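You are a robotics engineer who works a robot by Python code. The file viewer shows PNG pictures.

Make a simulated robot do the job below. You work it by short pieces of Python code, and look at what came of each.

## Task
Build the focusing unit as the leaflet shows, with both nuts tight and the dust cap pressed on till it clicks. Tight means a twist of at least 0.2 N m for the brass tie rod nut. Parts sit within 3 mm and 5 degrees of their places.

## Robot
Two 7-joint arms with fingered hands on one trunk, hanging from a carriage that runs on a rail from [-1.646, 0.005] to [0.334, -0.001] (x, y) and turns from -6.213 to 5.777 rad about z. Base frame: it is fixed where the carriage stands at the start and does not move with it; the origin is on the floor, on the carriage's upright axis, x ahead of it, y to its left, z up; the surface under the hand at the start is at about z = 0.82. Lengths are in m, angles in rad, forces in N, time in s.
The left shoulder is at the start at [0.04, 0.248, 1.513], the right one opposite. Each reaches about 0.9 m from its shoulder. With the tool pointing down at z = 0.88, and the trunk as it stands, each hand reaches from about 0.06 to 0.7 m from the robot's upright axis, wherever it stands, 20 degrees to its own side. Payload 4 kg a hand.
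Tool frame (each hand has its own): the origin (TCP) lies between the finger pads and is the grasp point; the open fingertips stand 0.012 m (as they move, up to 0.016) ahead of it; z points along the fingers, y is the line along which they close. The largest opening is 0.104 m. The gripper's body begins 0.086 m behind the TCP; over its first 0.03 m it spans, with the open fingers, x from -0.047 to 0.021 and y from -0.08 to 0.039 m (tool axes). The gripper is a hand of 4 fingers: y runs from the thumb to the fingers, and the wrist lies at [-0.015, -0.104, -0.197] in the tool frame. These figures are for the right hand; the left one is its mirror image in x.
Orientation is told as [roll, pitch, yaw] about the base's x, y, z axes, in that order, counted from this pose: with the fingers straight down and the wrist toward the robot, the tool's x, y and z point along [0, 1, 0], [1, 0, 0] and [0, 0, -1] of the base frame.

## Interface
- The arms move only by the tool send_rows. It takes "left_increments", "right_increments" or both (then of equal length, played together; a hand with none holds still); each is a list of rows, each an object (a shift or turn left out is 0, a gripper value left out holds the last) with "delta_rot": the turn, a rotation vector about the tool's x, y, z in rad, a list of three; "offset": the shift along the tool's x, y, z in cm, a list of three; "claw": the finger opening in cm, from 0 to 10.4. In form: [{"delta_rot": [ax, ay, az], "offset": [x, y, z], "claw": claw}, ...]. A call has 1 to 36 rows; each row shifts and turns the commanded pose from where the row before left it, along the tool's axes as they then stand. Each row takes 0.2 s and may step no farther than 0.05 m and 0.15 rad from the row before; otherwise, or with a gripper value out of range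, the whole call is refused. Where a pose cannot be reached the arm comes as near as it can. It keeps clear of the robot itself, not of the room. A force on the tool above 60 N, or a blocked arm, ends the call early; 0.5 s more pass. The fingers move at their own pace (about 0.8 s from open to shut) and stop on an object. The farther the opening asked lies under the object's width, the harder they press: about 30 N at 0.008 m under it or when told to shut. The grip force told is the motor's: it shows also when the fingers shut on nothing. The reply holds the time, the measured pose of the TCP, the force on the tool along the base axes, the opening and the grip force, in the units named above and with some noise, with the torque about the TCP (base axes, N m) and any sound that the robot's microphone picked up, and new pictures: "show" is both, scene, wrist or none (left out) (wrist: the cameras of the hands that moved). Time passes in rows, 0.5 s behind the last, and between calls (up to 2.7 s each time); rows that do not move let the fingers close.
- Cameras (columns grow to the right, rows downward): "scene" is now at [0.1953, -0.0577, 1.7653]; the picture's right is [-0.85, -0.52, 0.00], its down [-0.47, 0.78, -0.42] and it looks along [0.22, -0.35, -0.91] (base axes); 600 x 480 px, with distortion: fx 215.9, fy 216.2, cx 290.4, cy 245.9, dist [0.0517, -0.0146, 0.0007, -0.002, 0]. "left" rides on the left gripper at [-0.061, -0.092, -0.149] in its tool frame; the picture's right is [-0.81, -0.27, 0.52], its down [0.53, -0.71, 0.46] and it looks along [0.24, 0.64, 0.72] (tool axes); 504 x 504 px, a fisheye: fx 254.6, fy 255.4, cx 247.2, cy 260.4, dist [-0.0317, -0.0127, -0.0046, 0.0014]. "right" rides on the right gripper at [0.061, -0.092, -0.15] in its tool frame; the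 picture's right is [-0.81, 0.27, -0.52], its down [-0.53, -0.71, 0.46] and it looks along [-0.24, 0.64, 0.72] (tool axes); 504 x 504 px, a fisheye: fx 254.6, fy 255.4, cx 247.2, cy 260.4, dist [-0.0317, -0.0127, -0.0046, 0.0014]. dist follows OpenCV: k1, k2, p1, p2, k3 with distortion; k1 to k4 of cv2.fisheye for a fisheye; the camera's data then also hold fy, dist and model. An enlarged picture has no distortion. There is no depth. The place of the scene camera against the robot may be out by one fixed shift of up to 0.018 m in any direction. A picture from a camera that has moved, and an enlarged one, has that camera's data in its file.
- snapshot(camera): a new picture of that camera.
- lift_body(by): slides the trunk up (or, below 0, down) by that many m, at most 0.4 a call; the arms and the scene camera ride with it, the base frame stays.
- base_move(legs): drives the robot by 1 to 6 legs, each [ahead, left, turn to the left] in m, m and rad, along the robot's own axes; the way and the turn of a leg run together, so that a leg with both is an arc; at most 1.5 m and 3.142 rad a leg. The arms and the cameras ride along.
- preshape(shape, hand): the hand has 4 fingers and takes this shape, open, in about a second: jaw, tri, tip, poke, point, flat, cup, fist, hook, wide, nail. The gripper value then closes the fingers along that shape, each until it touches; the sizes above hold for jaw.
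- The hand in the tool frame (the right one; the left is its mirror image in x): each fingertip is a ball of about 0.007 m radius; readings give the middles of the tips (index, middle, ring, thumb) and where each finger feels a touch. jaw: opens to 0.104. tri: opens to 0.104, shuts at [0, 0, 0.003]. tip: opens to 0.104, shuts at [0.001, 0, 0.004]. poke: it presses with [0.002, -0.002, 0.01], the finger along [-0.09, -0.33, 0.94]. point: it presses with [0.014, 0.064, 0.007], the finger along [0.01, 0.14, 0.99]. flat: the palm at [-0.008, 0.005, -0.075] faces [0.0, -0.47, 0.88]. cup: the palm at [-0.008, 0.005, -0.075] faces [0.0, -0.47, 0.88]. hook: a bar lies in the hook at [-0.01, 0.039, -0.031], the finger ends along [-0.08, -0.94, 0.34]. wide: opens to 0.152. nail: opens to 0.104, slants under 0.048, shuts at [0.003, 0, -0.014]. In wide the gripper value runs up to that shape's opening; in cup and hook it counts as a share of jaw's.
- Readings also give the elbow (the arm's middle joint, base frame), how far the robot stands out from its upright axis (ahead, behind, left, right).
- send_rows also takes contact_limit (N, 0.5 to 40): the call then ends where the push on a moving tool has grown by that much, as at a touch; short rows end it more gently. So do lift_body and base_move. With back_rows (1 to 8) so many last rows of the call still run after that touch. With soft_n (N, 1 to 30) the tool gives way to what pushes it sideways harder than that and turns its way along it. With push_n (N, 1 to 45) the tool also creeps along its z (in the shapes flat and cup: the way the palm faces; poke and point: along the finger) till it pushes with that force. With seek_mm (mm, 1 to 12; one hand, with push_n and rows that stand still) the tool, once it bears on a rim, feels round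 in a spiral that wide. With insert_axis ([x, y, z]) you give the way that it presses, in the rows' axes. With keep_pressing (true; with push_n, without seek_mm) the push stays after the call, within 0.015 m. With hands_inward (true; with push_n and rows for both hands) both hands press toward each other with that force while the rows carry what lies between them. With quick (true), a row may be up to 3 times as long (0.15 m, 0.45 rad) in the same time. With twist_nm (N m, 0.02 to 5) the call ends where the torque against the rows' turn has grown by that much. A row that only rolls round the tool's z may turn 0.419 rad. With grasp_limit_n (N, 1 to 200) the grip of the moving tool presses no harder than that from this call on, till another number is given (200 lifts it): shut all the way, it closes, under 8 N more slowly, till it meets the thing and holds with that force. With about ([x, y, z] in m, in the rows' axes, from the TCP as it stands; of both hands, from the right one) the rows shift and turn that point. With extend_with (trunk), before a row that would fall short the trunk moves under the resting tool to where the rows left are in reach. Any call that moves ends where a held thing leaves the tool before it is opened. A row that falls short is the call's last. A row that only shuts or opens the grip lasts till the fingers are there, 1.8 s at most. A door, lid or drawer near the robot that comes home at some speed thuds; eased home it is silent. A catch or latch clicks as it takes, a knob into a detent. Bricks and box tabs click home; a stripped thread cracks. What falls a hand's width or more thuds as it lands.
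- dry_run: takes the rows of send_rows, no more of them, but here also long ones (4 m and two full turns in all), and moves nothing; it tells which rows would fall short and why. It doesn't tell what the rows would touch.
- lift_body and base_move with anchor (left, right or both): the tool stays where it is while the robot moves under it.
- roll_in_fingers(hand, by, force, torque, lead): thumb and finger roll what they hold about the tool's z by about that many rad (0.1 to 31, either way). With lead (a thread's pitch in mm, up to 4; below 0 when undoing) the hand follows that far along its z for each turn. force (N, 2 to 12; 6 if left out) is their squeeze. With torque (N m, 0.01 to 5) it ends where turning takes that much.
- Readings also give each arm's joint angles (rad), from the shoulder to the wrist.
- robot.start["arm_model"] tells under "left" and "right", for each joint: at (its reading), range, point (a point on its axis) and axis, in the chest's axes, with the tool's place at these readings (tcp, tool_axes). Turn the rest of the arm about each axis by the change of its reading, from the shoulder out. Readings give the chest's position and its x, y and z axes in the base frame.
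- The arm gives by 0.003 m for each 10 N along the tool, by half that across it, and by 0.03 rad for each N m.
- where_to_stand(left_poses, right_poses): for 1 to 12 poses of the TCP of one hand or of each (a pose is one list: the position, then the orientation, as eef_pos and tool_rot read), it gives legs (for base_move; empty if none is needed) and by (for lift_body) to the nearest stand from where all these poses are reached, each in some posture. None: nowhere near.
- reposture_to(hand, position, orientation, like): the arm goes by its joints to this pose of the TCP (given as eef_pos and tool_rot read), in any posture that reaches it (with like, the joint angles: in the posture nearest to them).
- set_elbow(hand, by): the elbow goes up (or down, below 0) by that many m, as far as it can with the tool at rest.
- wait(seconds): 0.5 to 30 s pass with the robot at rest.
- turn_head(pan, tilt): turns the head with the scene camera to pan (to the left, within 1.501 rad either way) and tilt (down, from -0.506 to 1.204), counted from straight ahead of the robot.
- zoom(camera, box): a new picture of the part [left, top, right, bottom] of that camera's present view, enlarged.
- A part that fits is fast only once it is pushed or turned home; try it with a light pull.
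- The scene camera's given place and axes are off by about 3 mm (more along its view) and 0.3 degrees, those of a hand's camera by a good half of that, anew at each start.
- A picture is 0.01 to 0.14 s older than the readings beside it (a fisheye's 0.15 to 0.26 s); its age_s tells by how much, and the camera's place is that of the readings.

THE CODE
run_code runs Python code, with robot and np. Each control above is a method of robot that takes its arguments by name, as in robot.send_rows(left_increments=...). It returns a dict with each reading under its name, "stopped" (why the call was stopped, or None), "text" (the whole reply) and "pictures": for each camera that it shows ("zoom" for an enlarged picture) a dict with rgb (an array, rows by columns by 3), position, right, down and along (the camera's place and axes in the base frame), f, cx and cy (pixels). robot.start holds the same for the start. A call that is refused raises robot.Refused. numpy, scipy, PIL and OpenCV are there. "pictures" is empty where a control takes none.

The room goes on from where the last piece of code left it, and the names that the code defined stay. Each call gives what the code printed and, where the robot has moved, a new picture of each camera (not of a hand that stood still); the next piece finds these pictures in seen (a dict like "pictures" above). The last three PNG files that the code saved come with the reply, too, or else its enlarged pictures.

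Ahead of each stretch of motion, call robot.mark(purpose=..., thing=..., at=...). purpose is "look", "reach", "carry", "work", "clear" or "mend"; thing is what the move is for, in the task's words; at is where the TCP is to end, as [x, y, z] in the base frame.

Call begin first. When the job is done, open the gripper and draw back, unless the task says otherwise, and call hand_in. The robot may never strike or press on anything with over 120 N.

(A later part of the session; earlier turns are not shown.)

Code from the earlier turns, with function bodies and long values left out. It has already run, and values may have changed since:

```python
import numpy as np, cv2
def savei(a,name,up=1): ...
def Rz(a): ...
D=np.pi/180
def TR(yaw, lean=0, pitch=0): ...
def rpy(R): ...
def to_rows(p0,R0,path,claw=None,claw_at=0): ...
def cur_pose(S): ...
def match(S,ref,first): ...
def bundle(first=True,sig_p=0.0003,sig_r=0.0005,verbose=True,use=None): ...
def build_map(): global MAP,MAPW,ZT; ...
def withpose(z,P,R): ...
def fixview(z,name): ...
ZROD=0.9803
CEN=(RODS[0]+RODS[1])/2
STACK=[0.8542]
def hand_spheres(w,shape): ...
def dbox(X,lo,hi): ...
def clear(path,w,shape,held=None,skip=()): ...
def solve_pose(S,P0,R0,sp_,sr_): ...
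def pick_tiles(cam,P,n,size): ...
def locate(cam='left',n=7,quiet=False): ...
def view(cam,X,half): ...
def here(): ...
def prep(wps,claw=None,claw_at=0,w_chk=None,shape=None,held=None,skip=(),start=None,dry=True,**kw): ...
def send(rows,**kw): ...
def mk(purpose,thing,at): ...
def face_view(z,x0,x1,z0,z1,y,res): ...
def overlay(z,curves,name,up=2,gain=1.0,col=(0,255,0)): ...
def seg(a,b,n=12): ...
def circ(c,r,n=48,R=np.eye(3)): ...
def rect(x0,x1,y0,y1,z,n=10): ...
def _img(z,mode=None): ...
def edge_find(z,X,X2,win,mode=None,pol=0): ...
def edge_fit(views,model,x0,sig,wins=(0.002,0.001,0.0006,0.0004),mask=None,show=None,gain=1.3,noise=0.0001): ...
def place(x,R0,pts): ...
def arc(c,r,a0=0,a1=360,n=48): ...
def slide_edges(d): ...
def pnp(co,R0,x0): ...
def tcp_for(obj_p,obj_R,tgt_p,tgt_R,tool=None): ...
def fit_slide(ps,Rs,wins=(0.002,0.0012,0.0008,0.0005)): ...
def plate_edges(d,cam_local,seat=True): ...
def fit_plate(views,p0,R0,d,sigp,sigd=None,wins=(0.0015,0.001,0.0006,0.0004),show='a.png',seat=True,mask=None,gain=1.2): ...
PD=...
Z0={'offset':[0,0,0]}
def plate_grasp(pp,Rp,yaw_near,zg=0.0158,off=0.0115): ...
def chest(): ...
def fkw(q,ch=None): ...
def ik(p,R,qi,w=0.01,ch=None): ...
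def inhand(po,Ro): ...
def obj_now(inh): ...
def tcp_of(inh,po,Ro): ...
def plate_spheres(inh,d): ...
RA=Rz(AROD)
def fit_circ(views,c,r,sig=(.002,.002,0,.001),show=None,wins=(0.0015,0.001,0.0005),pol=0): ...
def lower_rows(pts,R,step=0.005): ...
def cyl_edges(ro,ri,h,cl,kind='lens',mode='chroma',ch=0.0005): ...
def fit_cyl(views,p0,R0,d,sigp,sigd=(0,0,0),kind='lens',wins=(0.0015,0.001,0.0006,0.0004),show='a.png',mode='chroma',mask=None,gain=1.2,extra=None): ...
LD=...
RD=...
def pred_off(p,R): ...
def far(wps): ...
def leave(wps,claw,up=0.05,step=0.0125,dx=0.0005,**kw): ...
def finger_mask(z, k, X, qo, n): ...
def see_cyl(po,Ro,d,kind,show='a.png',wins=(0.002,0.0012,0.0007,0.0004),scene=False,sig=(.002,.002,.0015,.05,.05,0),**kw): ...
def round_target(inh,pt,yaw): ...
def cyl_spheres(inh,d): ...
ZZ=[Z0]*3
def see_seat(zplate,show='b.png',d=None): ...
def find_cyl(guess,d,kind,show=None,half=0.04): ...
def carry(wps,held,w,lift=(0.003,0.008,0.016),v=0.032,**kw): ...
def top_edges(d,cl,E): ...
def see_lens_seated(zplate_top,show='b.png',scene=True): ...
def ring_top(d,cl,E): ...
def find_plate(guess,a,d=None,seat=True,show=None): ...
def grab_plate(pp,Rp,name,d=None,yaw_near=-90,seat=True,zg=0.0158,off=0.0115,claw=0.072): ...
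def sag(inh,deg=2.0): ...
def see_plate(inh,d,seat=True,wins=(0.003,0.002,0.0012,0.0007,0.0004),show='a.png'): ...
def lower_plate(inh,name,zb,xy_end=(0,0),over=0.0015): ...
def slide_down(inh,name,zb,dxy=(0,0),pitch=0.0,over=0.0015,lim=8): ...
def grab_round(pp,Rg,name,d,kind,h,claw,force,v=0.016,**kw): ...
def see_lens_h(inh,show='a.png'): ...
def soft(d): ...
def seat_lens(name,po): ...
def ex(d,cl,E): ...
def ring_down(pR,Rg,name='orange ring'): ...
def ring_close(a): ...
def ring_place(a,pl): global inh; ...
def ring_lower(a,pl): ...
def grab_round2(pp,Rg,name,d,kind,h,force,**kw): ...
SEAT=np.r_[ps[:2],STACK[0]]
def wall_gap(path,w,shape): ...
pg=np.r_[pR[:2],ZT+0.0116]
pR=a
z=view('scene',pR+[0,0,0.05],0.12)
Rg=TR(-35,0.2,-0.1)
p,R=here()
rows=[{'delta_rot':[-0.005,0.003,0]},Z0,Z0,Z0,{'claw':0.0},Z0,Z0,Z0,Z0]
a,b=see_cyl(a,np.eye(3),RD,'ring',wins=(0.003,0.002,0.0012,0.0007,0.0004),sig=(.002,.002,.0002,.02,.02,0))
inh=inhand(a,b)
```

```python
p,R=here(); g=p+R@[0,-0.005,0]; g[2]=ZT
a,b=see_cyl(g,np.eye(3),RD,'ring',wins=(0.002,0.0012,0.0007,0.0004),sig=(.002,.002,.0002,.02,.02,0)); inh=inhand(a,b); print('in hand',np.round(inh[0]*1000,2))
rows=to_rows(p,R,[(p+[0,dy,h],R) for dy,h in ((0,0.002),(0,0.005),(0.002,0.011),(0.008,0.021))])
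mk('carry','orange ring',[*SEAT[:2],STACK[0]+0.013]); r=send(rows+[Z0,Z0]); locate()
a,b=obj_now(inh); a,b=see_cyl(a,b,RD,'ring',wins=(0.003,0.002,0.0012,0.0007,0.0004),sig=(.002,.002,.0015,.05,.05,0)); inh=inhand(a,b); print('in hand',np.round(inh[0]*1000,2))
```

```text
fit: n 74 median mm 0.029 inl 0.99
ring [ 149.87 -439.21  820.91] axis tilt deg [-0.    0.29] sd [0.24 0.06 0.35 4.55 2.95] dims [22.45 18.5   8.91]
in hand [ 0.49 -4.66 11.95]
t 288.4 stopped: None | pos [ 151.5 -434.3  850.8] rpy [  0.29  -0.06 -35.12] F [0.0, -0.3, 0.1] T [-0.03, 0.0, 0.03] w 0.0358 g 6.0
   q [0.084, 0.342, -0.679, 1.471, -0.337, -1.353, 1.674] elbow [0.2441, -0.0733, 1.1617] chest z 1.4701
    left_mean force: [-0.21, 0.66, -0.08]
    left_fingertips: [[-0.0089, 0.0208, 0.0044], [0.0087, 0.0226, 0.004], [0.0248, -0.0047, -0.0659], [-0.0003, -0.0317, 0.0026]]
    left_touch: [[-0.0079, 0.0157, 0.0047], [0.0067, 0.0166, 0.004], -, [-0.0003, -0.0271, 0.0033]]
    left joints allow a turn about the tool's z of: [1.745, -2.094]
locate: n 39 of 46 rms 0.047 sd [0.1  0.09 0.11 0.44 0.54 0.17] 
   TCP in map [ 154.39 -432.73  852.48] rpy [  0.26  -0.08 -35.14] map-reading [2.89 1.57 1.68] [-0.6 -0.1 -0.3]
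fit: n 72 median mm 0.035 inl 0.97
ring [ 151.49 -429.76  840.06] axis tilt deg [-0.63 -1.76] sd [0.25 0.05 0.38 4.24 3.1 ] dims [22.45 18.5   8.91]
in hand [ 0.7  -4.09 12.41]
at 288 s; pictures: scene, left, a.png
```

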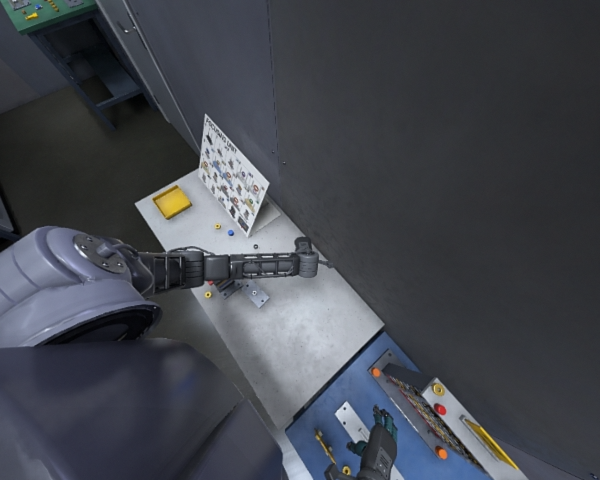

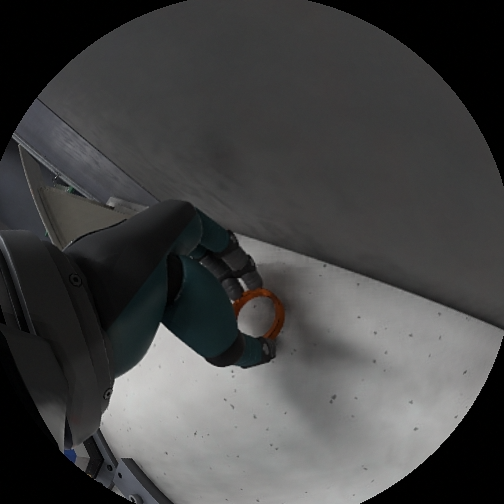

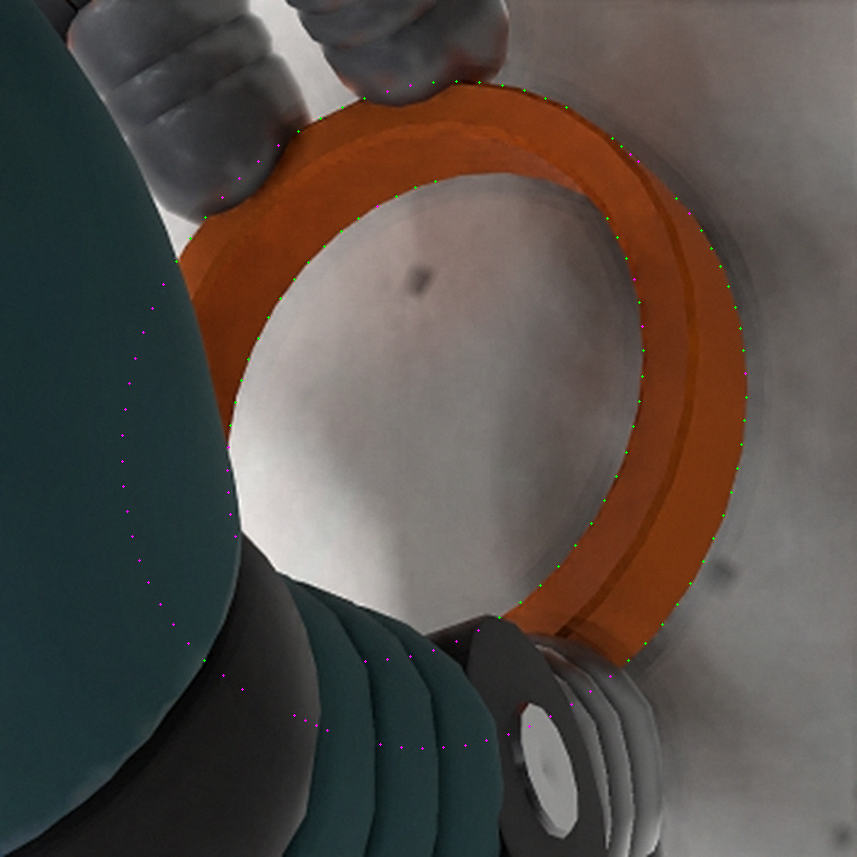

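```python
pT,RT=round_target(inh,np.r_[SEAT[:2],STACK[0]+0.017],-92); held=cyl_spheres(inh,RD)
wps=[(np.r_[0.185,-0.37,0.895],TR(-48)),(np.r_[0.27,-0.235,pT[2]+0.008],TR(-85)),(np.r_[pT[0],-0.165,pT[2]+0.012],RT),(pT+[0,0,0.008],RT),(pT,RT)]
rows=carry(wps,held,0.04,lift=(0.004,),v=0.028,blend=0.03)
```

```text
rows 20 {'rodA': (np.float64(15.6), 16.25, 39), 'rodB': (np.float64(19.3), 16.75, 45), 'stack': (np.float64(18.7), 17.0, 45), 'wall': (np.float64(24.7), 0.0, 27), 'table': (np.float64(18.9), 0.0, 45)} every row is in reach
at 288 s; pictures: scene
```

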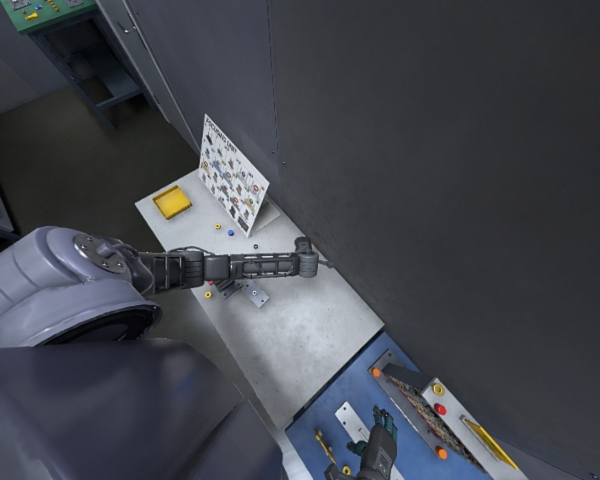

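```python
r=send(rows); locate()
a,b=obj_now(inh); a,b=see_cyl(a,b,RD,'ring',wins=(0.003,0.002,0.0012,0.0007,0.0004),sig=(.002,.002,.0004,.05,.05,0)); inh=inhand(a,b); print('in hand',np.round(inh[0]*1000,2))
pl=see_lens_seated(STACK[0],scene=False); print('ring-lens',np.round((a-pl)*1000,2),'lens-seat',np.round((pl-SEAT)*1000,2))
```

```text
t 292.5 stopped: None | pos [ 289.9 -114.1  972.2] rpy [ -1.09  -0.74 -91.85] F [0.0, 0.6, -0.1] T [-0.02, 0.0, 0.02] w 0.0374 g 6.1
   q [-0.796, 1.744, -0.869, 2.269, -1.047, -0.922, 2.423] elbow [0.4758, -0.0498, 1.4786] chest z 1.4681
    left_mean force: [-0.15, 0.18, -0.27]
    left_fingertips: [[-0.0089, 0.0208, 0.0044], [0.0087, 0.0226, 0.004], [0.0248, -0.0047, -0.0659], [-0.0005, -0.0326, 0.0032]]
    left_touch: [[-0.0082, 0.0164, 0.004], [0.007, 0.0178, 0.0038], -, [-0.0006, -0.0272, 0.0036]]
    left joints allow a turn about the tool's z of: [1.92, -2.618]
locate: n 197 of 261 rms 0.064 sd [0.04 0.03 0.03 0.1  0.06 0.05] 
   TCP in map [ 291.74 -115.36  972.08] rpy [ -1.13  -0.79 -91.85] map-reading [ 1.84 -1.26 -0.12] [-0.7  0.8 -0. ]
fit: n 66 median mm 0.045 inl 0.97
ring [ 291.94 -111.48  959.73] axis tilt deg [2.74 1.16] sd [0.09 0.2  0.31 3.3  4.11] dims [22.45 18.5   8.91]
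in hand [ 0.32 -4.05 12.29]
fit: n 40 median mm 0.056 inl 0.92
lens [ 293.48 -111.24  937.93] axis tilt deg [-1.36 -0.37] sd [ 0.28  0.44  0.67  8.39 12.18] dims [17.93 13.88 13.67]
ring-lens [-1.54 -0.25 21.81] lens-seat [-0.15  0.85 -4.04]
at 293 s; pictures: scene, left, a.png, b.png
```

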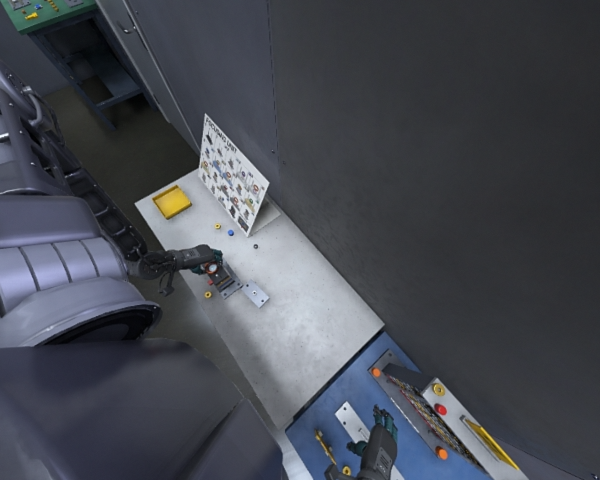

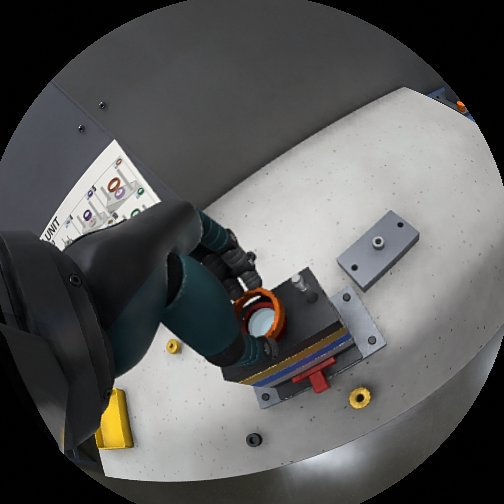

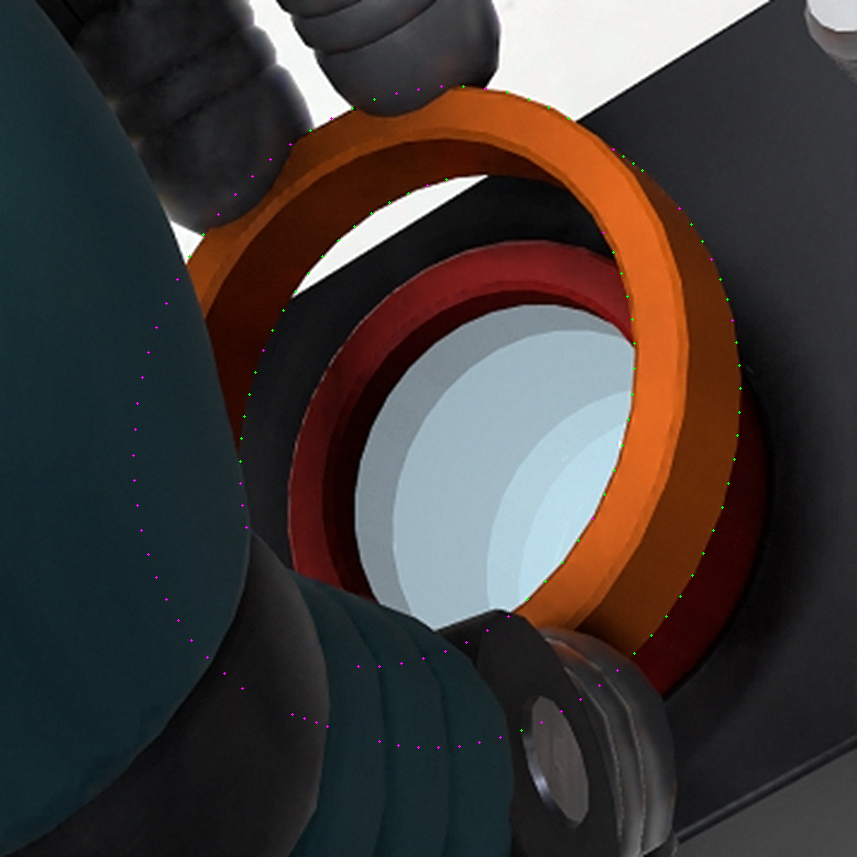

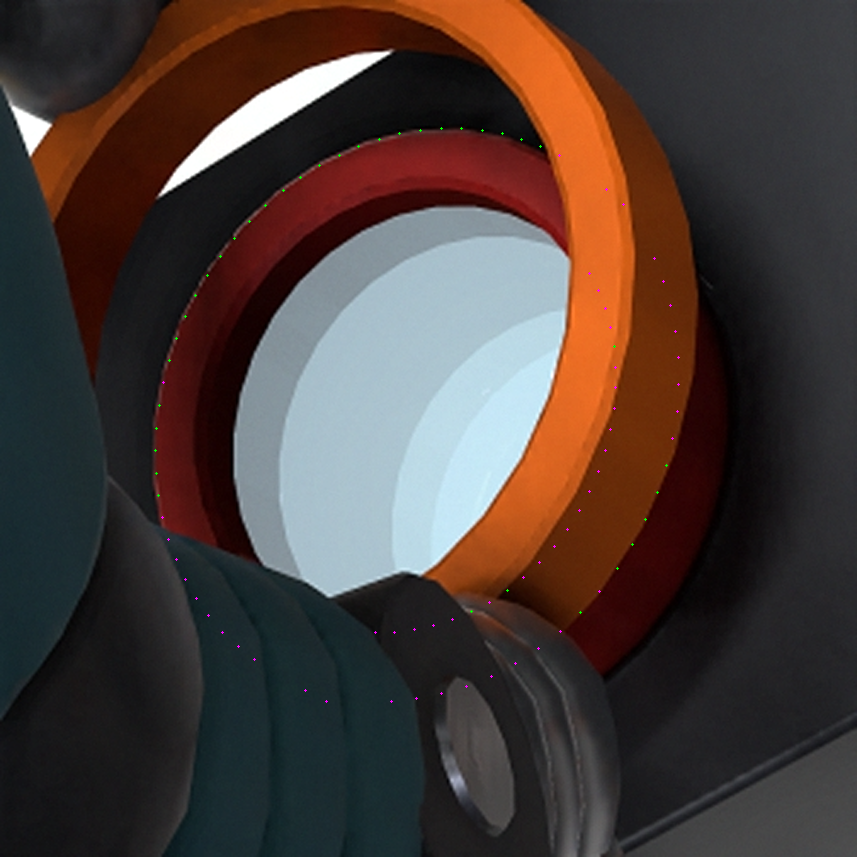

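```python
def lens_top_fit(zplate_top,show='b.png'):
    p0=np.r_[SEAT[:2],zplate_top-0.0047]; V=[view('left',p0+[0,0,0.01],0.027)]
    def ex(d,cl,E): return [E[0]]
    return fit_cyl(V,p0,np.eye(3),LD,[.001,.001,0,0,0,0],kind='lens',wins=(0.0012,0.0008,0.0005,0.0003),show=show,mask=finger_mask,gain=1.5,extra=ex)[0]
pl=lens_top_fit(STACK[0]); print('lens-seat',np.round((pl-SEAT)*1000,2))
pT,RT=round_target(inh,np.r_[pl[:2],STACK[0]+0.0125],-92); p,R=here(); print(np.round((pT-p)*1000,2),np.round(np.array(rpy(RT))/D,2))
r=send(lower_rows([(pT,0.0018)],RT)+ZZ); locate()
a,b=obj_now(inh); a,b=see_cyl(a,b,RD,'ring',wins=(0.002,0.0012,0.0007,0.0004),sig=(.002,.002,.0002,.05,.05,0)); inh=inhand(a,b); print('ring-lens',np.round((a-pl)*1000,2),'in hand',np.round(inh[0]*1000,2))
```

```text
fit: n 23 median mm 0.05 inl 0.96
lens [ 293.61 -111.75  937.26] axis tilt deg [0. 0.] sd [0.05 0.05 0.   0.   0.  ] dims [17.93 13.88 13.67]
lens-seat [-0.02  0.33 -4.7 ]
[ 1.07 -0.51 -5.37] [  1.58   0.46 -91.99]
t 294.0 stopped: None | pos [ 292.4 -115.5  965.1] rpy [  1.15   0.4  -91.85] F [0.0, 0.0, 0.4] T [-0.01, 0.0, 0.02] w 0.0371 g 5.6
   q [-0.791, 1.719, -0.852, 2.267, -0.977, -0.913, 2.332] elbow [0.4726, -0.046, 1.4695] chest z 1.4681
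    left_mean force: [-0.16, -0.07, -0.24]
    left_fingertips: [[-0.0089, 0.0208, 0.0044], [0.0087, 0.0226, 0.004], [0.0248, -0.0047, -0.0659], [-0.0004, -0.0316, 0.0026]]
    left_touch: [[-0.0087, 0.0155, 0.0031], [0.0067, 0.0162, 0.0047], -, [0.0003, -0.0268, 0.0032]]
    left joints allow a turn about the tool's z of: [1.745, -2.443]
locate: n 181 of 235 rms 0.059 sd [0.04 0.04 0.03 0.1  0.06 0.05] 
   TCP in map [ 293.37 -116.59  966.02] rpy [  1.04   0.41 -91.89] map-reading [ 0.97 -1.09  0.92] [ 0.2  1.8 -0.7]
fit: n 63 median mm 0.04 inl 1.0
ring [ 294.26 -112.29  953.91] axis tilt deg [ 0.15 -0.43] sd [0.1  0.18 0.29 3.43 4.12] dims [22.45 18.5   8.91]
ring-lens [ 0.65 -0.54 16.65] in hand [ 0.53 -4.25 12.15]
at 294 s; pictures: scene, left, b.png, a.png
```

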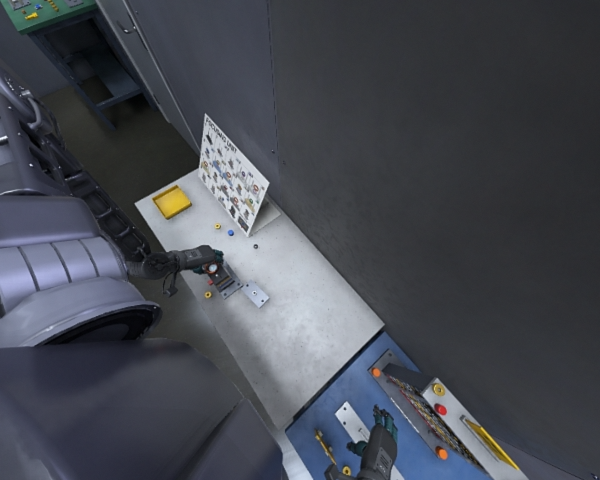

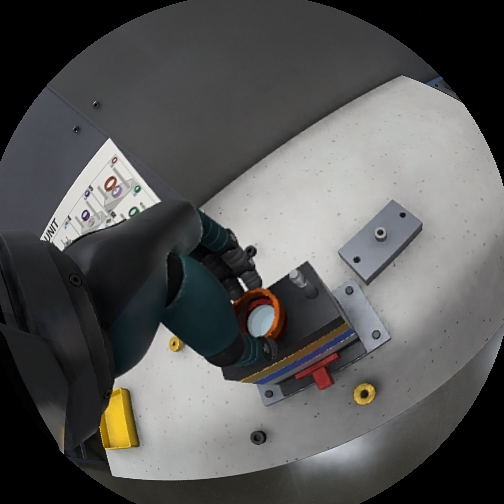

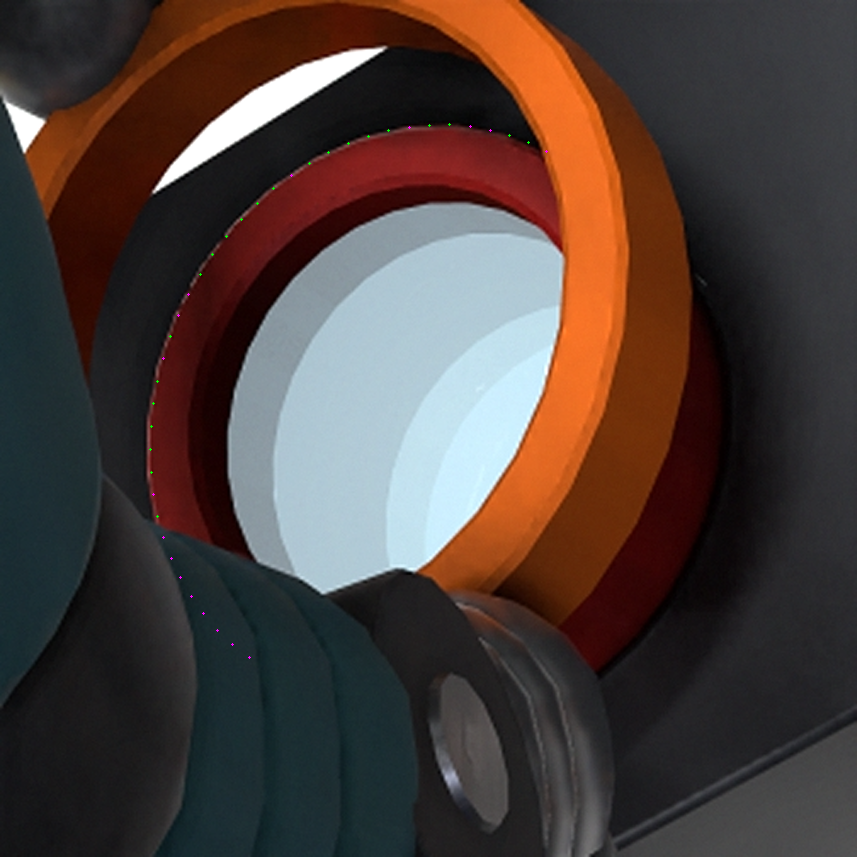

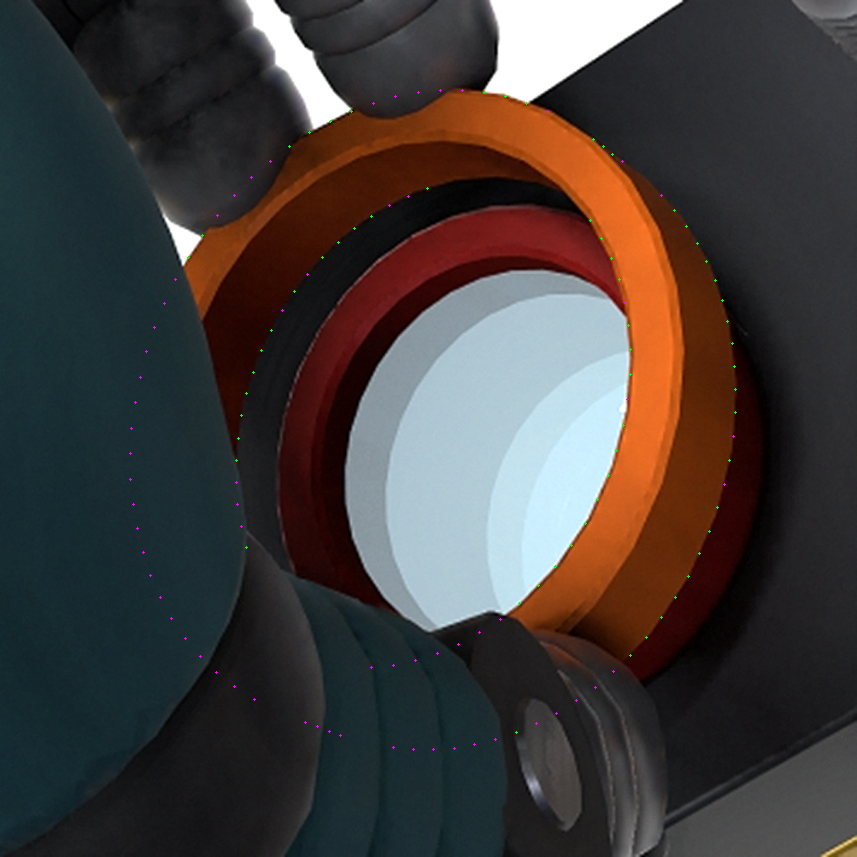

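```python
a=ring_lower(a,pl)
```

```text
t 297.0 stopped: stopped in row 12 (left hand): the force on the tool changed by as much as was asked; the commanded pose now lies on the row's line, as far along as the tool got | pos [ 292.5 -114.4  953.9] rpy [  1.15   0.4  -91.85] F [-0.9, 0.2, 0.1] T [-0.02, 0.03, -0.04] w 0.0371 g 6.3
   q [-0.787, 1.669, -0.84, 2.232, -0.979, -0.887, 2.307] elbow [0.4779, -0.0334, 1.458] chest z 1.4681
    left_fingertips: [[-0.0085, 0.0218, 0.0017], [0.0087, 0.0226, 0.004], [0.0248, -0.0047, -0.0659], [-0.0004, -0.0316, 0.0026]]
    left_touch: [[-0.0073, 0.0173, 0.0052], [0.0073, 0.0173, 0.0038], -, [0.0003, -0.028, 0.0027]]
    left joints allow a turn about the tool's z of: [1.571, -2.618]
    stopped in row 12 (left hand): the force on the tool changed by as much as was asked; the commanded pose now lies on the row's line, as far along as the tool got
locate: n 197 of 268 rms 0.081 sd [0.03 0.03 0.03 0.1  0.06 0.05] 
   TCP in map [ 293.   -116.06  954.21] rpy [  1.07   0.37 -91.89] map-reading [ 0.5  -1.66  0.31] [-0.5  1.4 -0.8]
by the hand: over plate 0.14 [ 0.28 -0.01]
at 297 s; pictures: scene, left, b.png
```

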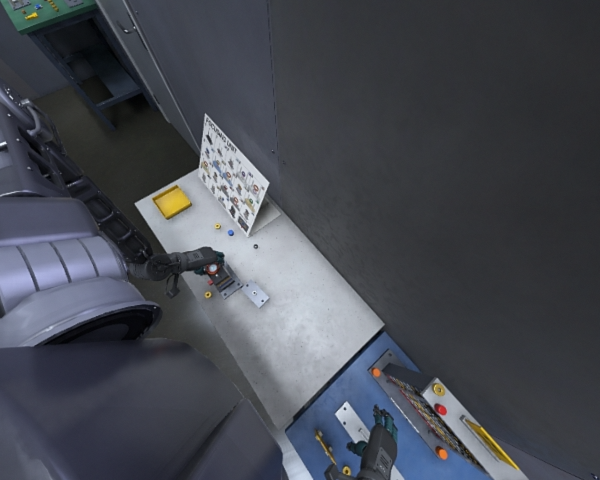

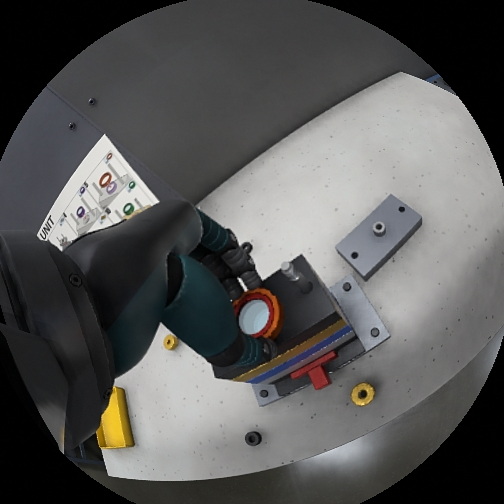

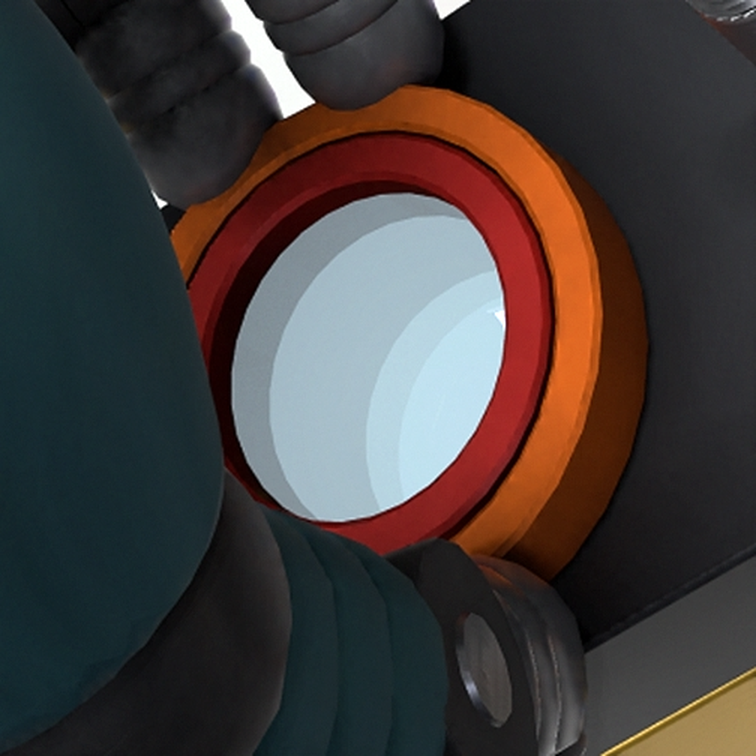

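```python
g=np.array([0.151,-0.176,ZT]); zs=view('scene',g+[0,0,0.01],0.08); zl=view('left',g+[0,0,0.01],0.07)
TD=np.array(PD); TD[2]=0.015
pp,Rp,dd=fit_plate([zs],g,Rz(8*D),TD,[.004,.004,0,0,0,.05],wins=(0.005,0.003,0.002,0.001,0.0006),seat=False,show=None)
pp,Rp,TD=fit_plate([zl,zs],pp,Rp,TD,[.004,.004,0,0,0,.05],sigd=[.001,.001,.004,.0005,.0003,0],wins=(0.003,0.002,0.001,0.0006,0.0004),seat=False,show='a.png')
```

```text
fit: n 148 median mm 0.052 inl 0.84
plate [ 150.94 -174.32  820.56] ypr [7.73 0.   0.  ] sd [0.03 0.02 0.   0.   0.   0.48] dims [53.58 27.59 15.   43.79  4.63 18.56]
fit: n 404 median mm 0.061 inl 0.91
plate [ 150.29 -174.31  820.56] ypr [7.75 0.   0.  ] sd [0.01 0.02 0.   0.   0.   0.36] dims [53.69 27.71 17.87 43.84  4.65 18.56]
at 297 s; pictures: a.png
```

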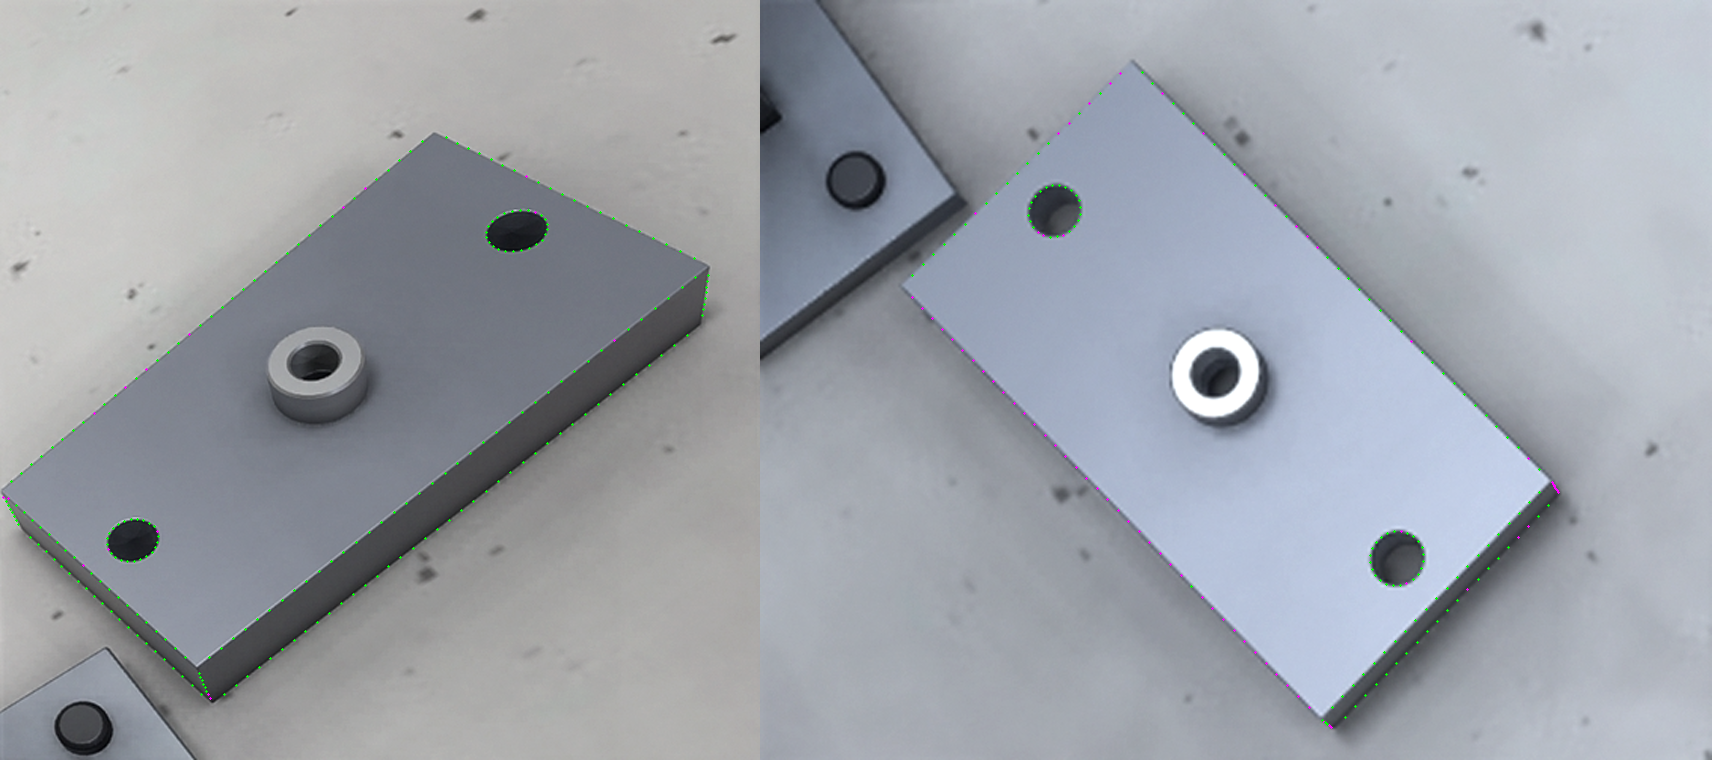

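```python
pg,Rg=plate_grasp(pp,Rp,-82,0.0152,0.0)
rows=leave([(np.array([-0.004,-0.006,0.052]),None),(np.r_[0.205,-0.165,1.0],Rg),(pg+[0.004,0,0.08],Rg),(pg+[0,0,0.033],Rg)],0.072,up=0.035,dx=0,blend=0.03)
print(robot.dry_run(left_increments=rows+[{'offset':[0,0,3.4]}])['text'][:100]); print(clear([(pg+[0,0,0.03],Rg),(pg,Rg)],0.072,'tri'))
mk('clear','orange ring',[0.289,-0.122,1.006]); r=send(rows[:6],grasp_limit_n=30)
mk('reach','top plate',pg); r=send(rows[6:]+[Z0,Z0]); locate()
z=view('left',pp+[0,0,0.01],0.065); pp,Rp,_=fit_plate([z],pp,Rp,TD,[.003,.003,0,0,0,.03],wins=(0.002,0.001,0.0006,0.0004),show='a.png',mask=finger_mask,seat=False)
pg,Rg=plate_grasp(pp,Rp,-82,0.0152,0.0); print(np.round((here()[0]-pg)*1000,1))
z=view('scene',[*CEN,0.94],0.06); savei(np.clip(np.asarray(z['rgb'])*1.3,0,255),'b.png',1.3)
```

```text
rows 14 {'rodA': (np.float64(10.1), 0.0, 35), 'rodB': (np.float64(13.1), 6.25, 25), 'stack': (np.float64(8.4), 0.0, 25), 'table': (np.float64(38.1), 12.0, 29)} every row is in reach
every row is in reach
left fingertips at the last pose, as now bent (base frame): [[0.142, -0.196, 0
{'table': (np.float64(5.2), 1.0, 29)}
t 299.4 stopped: None | pos [ 283.  -123.5 1001.3] rpy [  1.2    0.4  -91.27] F [0.5, -1.4, 0.4] T [-0.01, 0.02, 0.0] w 0.0733 g 0.1
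   q [-0.761, 1.841, -0.888, 2.391, -0.93, -0.977, 2.349] elbow [0.4712, -0.071, 1.4989] chest z 1.4681
    left_fingertips: [[-0.009, 0.0432, 0.004], [0.0078, 0.0447, 0.0037], [0.0247, -0.0077, -0.0552], [0.0006, -0.044, 0.0028]]
    left joints allow a turn about the tool's z of: [2.269, -2.269]
t 301.5 stopped: None | pos [ 146.8 -172.9  868.7] rpy [ 0.000e+00 -6.000e-02 -8.216e+01] F [-0.6, -0.2, -0.6] T [0.02, 0.0, -0.01] w 0.0733 g 0.0
   q [-0.538, 0.934, -0.836, 2.047, -0.686, -0.918, 1.656] elbow [0.3959, 0.0754, 1.2779] chest z 1.4681
    left_mean force: [-0.18, -0.24, 0.04]
    left_fingertips: [[-0.009, 0.0432, 0.004], [0.0078, 0.0447, 0.0037], [0.0247, -0.0077, -0.0552], [0.0006, -0.044, 0.0028]]
    left joints allow a turn about the tool's z of: [1.222, -2.618]
locate: n 102 of 131 rms 0.092 sd [0.06 0.04 0.04 0.13 0.16 0.11] 
   TCP in map [ 149.45 -173.93  869.34] rpy [ 1.000e-02 -1.100e-01 -8.221e+01] map-reading [ 2.65 -1.03  0.64] [-0.8 -0.3 -0.9]
fit: n 149 median mm 0.05 inl 0.91
plate [ 150.34 -174.38  820.56] ypr [7.72 0.   0.  ] sd [0.03 0.02 0.   0.   0.   0.6 ] dims [53.69 27.71 17.87 43.84  4.65 18.56]
[-0.9  0.5 33.6]
at 302 s; pictures: scene, left, a.png, b.png
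```

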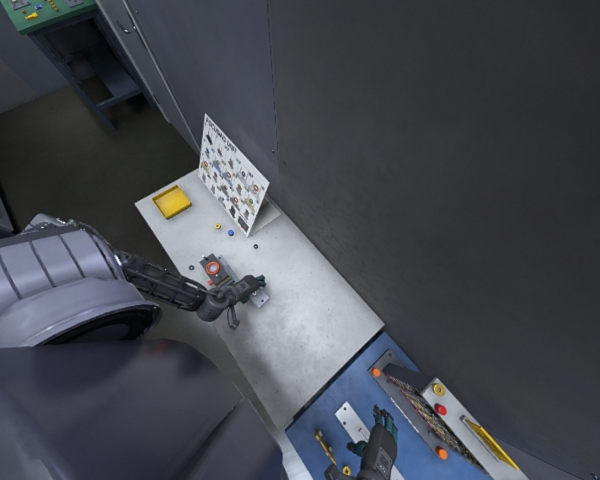

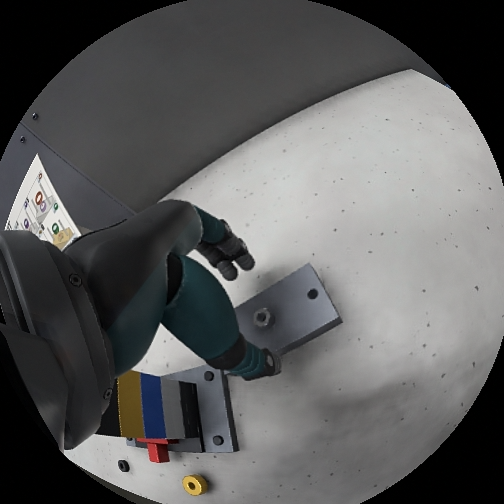

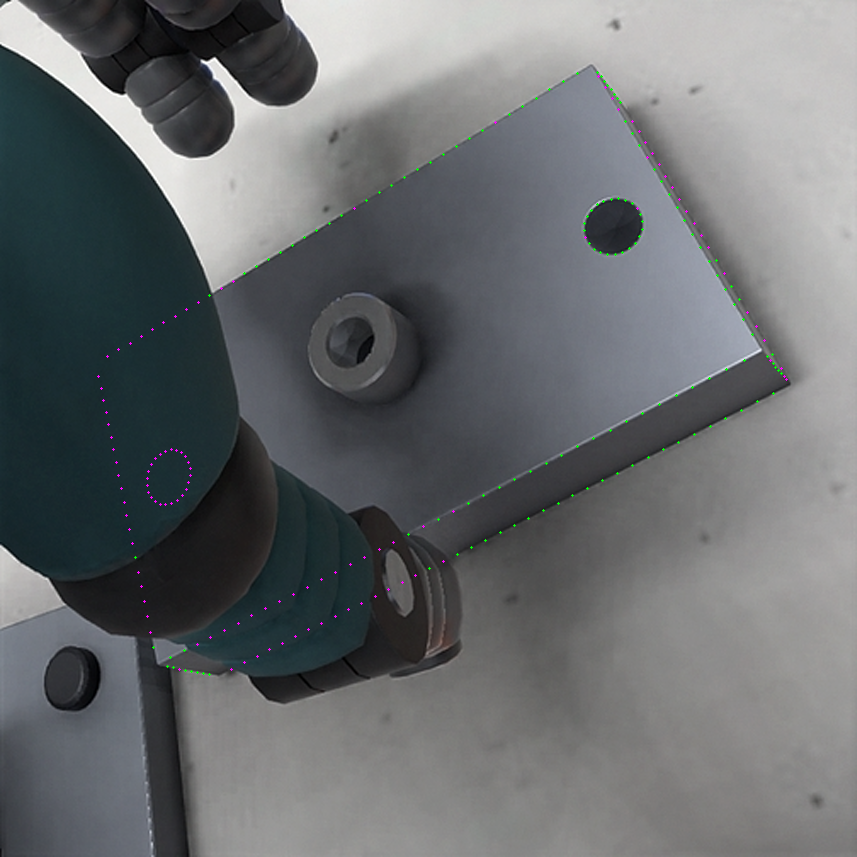

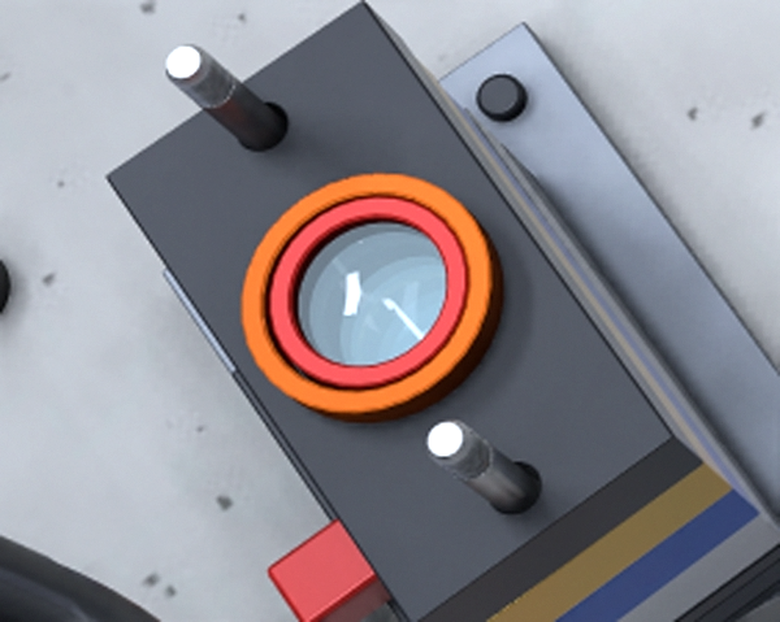

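```python
inh=grab_plate(pp,Rp,'top plate',d=TD,yaw_near=-82,seat=False,zg=0.0152,off=0.0)
if inh[1][0,0]<0: inh=(inh[0],inh[1]@Rz(np.pi))
z=view('scene',[*CEN,0.945],0.03)
ar,br,_=fit_cyl([z],np.r_[SEAT[:2],STACK[0]],np.eye(3),RD,[.002,.002,0,0,0,0],kind='ring',wins=(0.0015,0.001,0.0006),show=None,extra=lambda d,cl,E:E[:4])
print('ring-CEN',np.round((ar[:2]-CEN)*1000,2))
pT,RT=tcp_of(inh,np.r_[CEN,ZROD+0.007],RA); print(np.round(pT*1000,1),np.round(np.array(rpy(RT))/D,2))
held=plate_spheres(inh,TD)
wps=[(np.array([0.002,0,0.11]),None),(np.r_[0.175,-0.16,pT[2]+0.012],RT),(pT+[0,0,0.011],RT),(pT,RT)]
rows=carry(wps,held,0.05,v=0.03,blend=0.03)
```

```text
rows 4 clear {'table': (np.float64(5.2), 4.0, 29)} every row is in reach
t 304.1 stopped: None | pos [ 148.7 -173.7  834.1] rpy [ -0.11   0.   -82.16] F [0.3, -0.4, 0.3] T [0.02, -0.04, 0.01] w 0.0481 g 30.3
   q [-0.508, 0.86, -0.841, 1.916, -0.726, -0.85, 1.682] elbow [0.3781, 0.0752, 1.2601] chest z 1.4681
    left_mean force: [-0.17, -0.36, -0.03]
    left_fingertips: [[-0.0086, 0.0318, 0.0043], [0.0097, 0.0313, 0.0047], [0.0248, -0.0071, -0.0575], [0.0002, -0.0329, 0.0029]]
    left_touch: [[-0.0076, 0.0273, 0.0037], [0.0093, 0.0273, 0.0043], -, [0.0002, -0.0293, 0.0032]]
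    left joints allow a turn about the tool's z of: [5.411, -2.618]
locate: n 99 of 125 rms 0.071 sd [0.05 0.03 0.04 0.12 0.12 0.12] 
   TCP in map [ 150.97 -175.19  834.98] rpy [-3.00e-02 -6.00e-02 -8.22e+01] map-reading [ 2.27 -1.49  0.88] [-0.8 -1.5 -0.6]
fit: n 155 median mm 0.04 inl 0.97
plate [ 150.3  -174.03  820.54] ypr [ 7.6  -0.   -0.16] sd [0.06 0.05 0.09 1.5  1.89 0.89] dims [53.69 27.71 17.87 43.84  4.65 18.56]
in hand [-0.49 -1.25 14.44]
fit: n 62 median mm 0.111 inl 0.95
ring [ 295.17 -111.69  941.96] axis tilt deg [0. 0.] sd [0.04 0.04 0.   0.   0.  ] dims [22.45 18.5   8.91]
ring-CEN [1.65 0.23]
[ 294.  -113.2 1001.7] [-4.000e-02  1.000e-01 -8.984e+01]
rows 18 {'rodA': (np.float64(3.9), 15.0, 124), 'rodB': (np.float64(4.2), 15.0, 47), 'stack': (np.float64(31.6), 7.5, 134), 'table': (np.float64(-0.1), 0.0, 43)} left hand would fall short: row 10 (row 10: joint 4 at its end (1 is at the shoulder); short by 0.008 m and 0.0 rad; another posture of the arm reaches the last pose; with extend_with the robot looks for a place from which the rows are in reach)
at 304 s; pictures: scene, left, b.png
```

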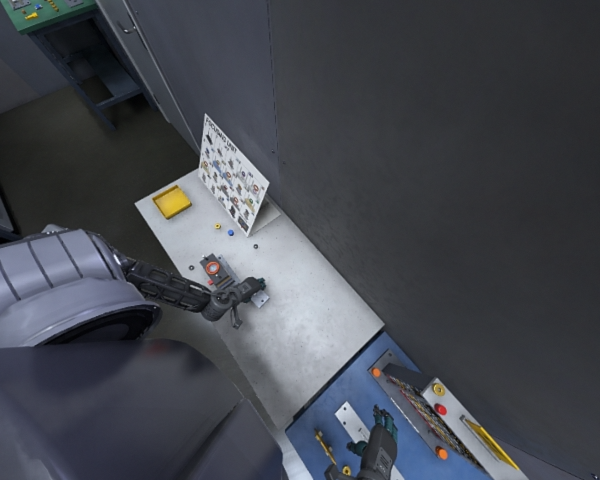

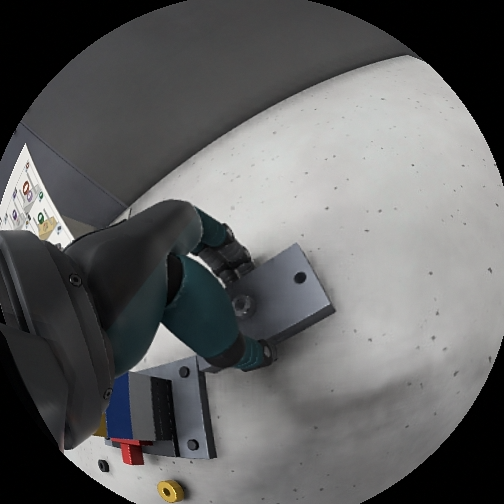

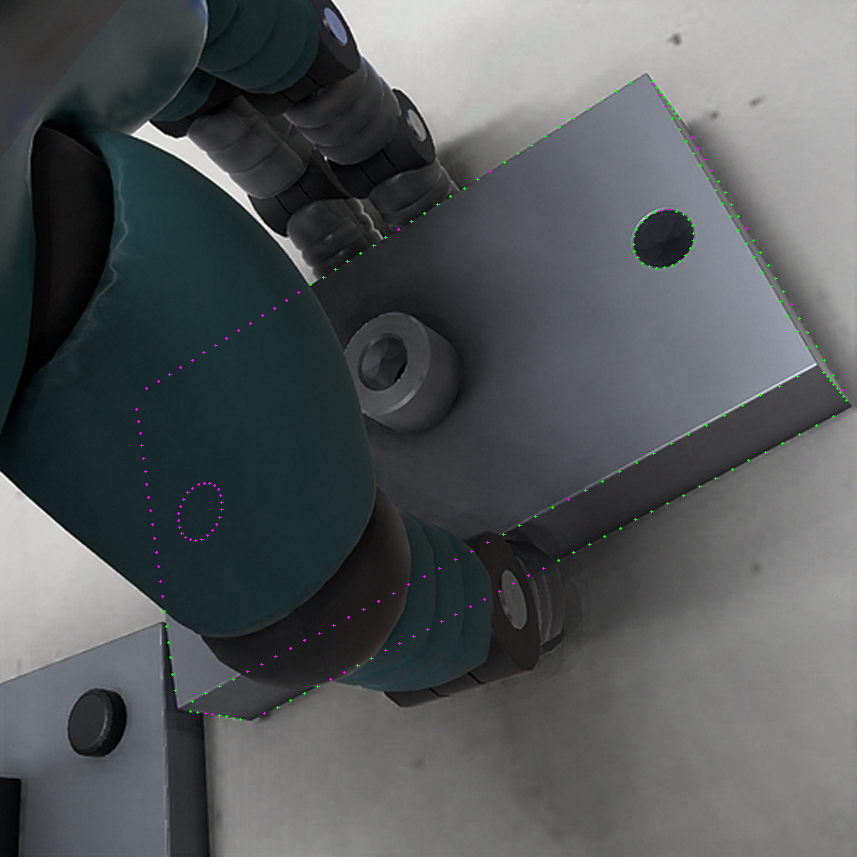

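```python
wps=[(np.array([0.002,-0.004,0.05]),None),(np.r_[0.205,-0.205,0.965],RT),(np.r_[0.272,-0.185,pT[2]+0.011],RT),(pT+[0,0,0.010],RT),(pT,RT)]
rows=carry(wps,held,0.05,v=0.03,blend=0.03)
```

```text
rows 18 {'rodA': (np.float64(3.9), 15.0, 124), 'rodB': (np.float64(4.2), 15.0, 47), 'stack': (np.float64(24.0), 6.5, 134), 'table': (np.float64(-0.1), 0.0, 43)} every row is in reach
at 304 s; pictures: scene
```

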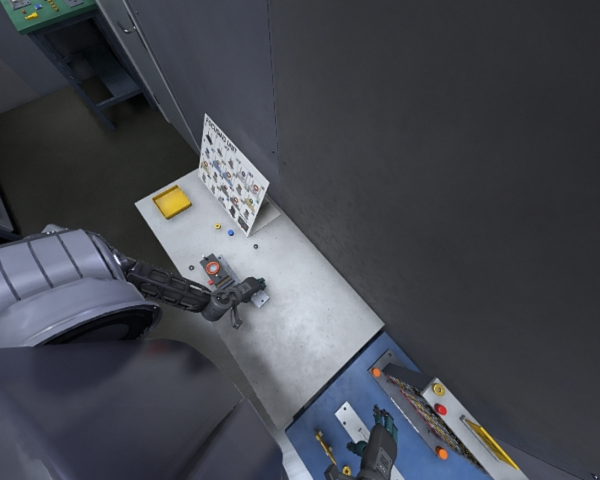

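```python
mk('carry','top plate',pT); r=send(rows); locate()
po,Ro=see_plate(inh,TD,seat=False); inh=inhand(po,Ro); print('in hand',np.round(inh[0]*1000,2))
```

```text
t 307.8 stopped: None | pos [ 292.8 -114.2 1003.2] rpy [ 6.000e-02  6.000e-02 -9.018e+01] F [0.5, -0.3, -2.9] T [-0.01, 0.03, 0.0] w 0.0424 g 29.9
   q [-0.684, 1.845, -0.995, 2.374, -0.991, -0.972, 2.421] elbow [0.4721, -0.0629, 1.5065] chest z 1.4685
    left_mean force: [-0.09, 0.12, -2.23]
    left_fingertips: [[-0.0086, 0.0318, 0.0043], [0.0089, 0.0319, 0.0039], [0.0259, -0.0037, -0.0656], [0.0019, -0.0327, 0.0028]]
    left_touch: [[-0.0076, 0.0265, 0.0038], [0.0087, 0.0286, 0.0035], -, [0.002, -0.0296, 0.0024]]
    left joints allow a turn about the tool's z of: [2.269, -2.269]
locate: n 204 of 266 rms 0.096 sd [0.04 0.05 0.03 0.12 0.07 0.05] 
   TCP in map [ 293.9  -115.05 1002.64] rpy [  0.13   0.14 -90.04] map-reading [ 1.1  -0.85 -0.56] [ 1.5 -1.3  2.6]
fit: n 151 median mm 0.021 inl 0.97
plate [ 294.76 -114.32  987.99] ypr [-1.64  0.4   0.17] sd [0.03 0.05 0.07 1.43 1.42 0.7 ] dims [53.69 27.71 17.87 43.84  4.65 18.56]
  holes - rods mm [array([ 1.18, -3.63]), array([ 1.31, -1.18])] over tips 7.69 shift from expected [ 1.32 -0.55 -0.2 ]
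in hand [ 0.83 -0.7  14.65]
at 308 s; pictures: scene, left, a.png
```

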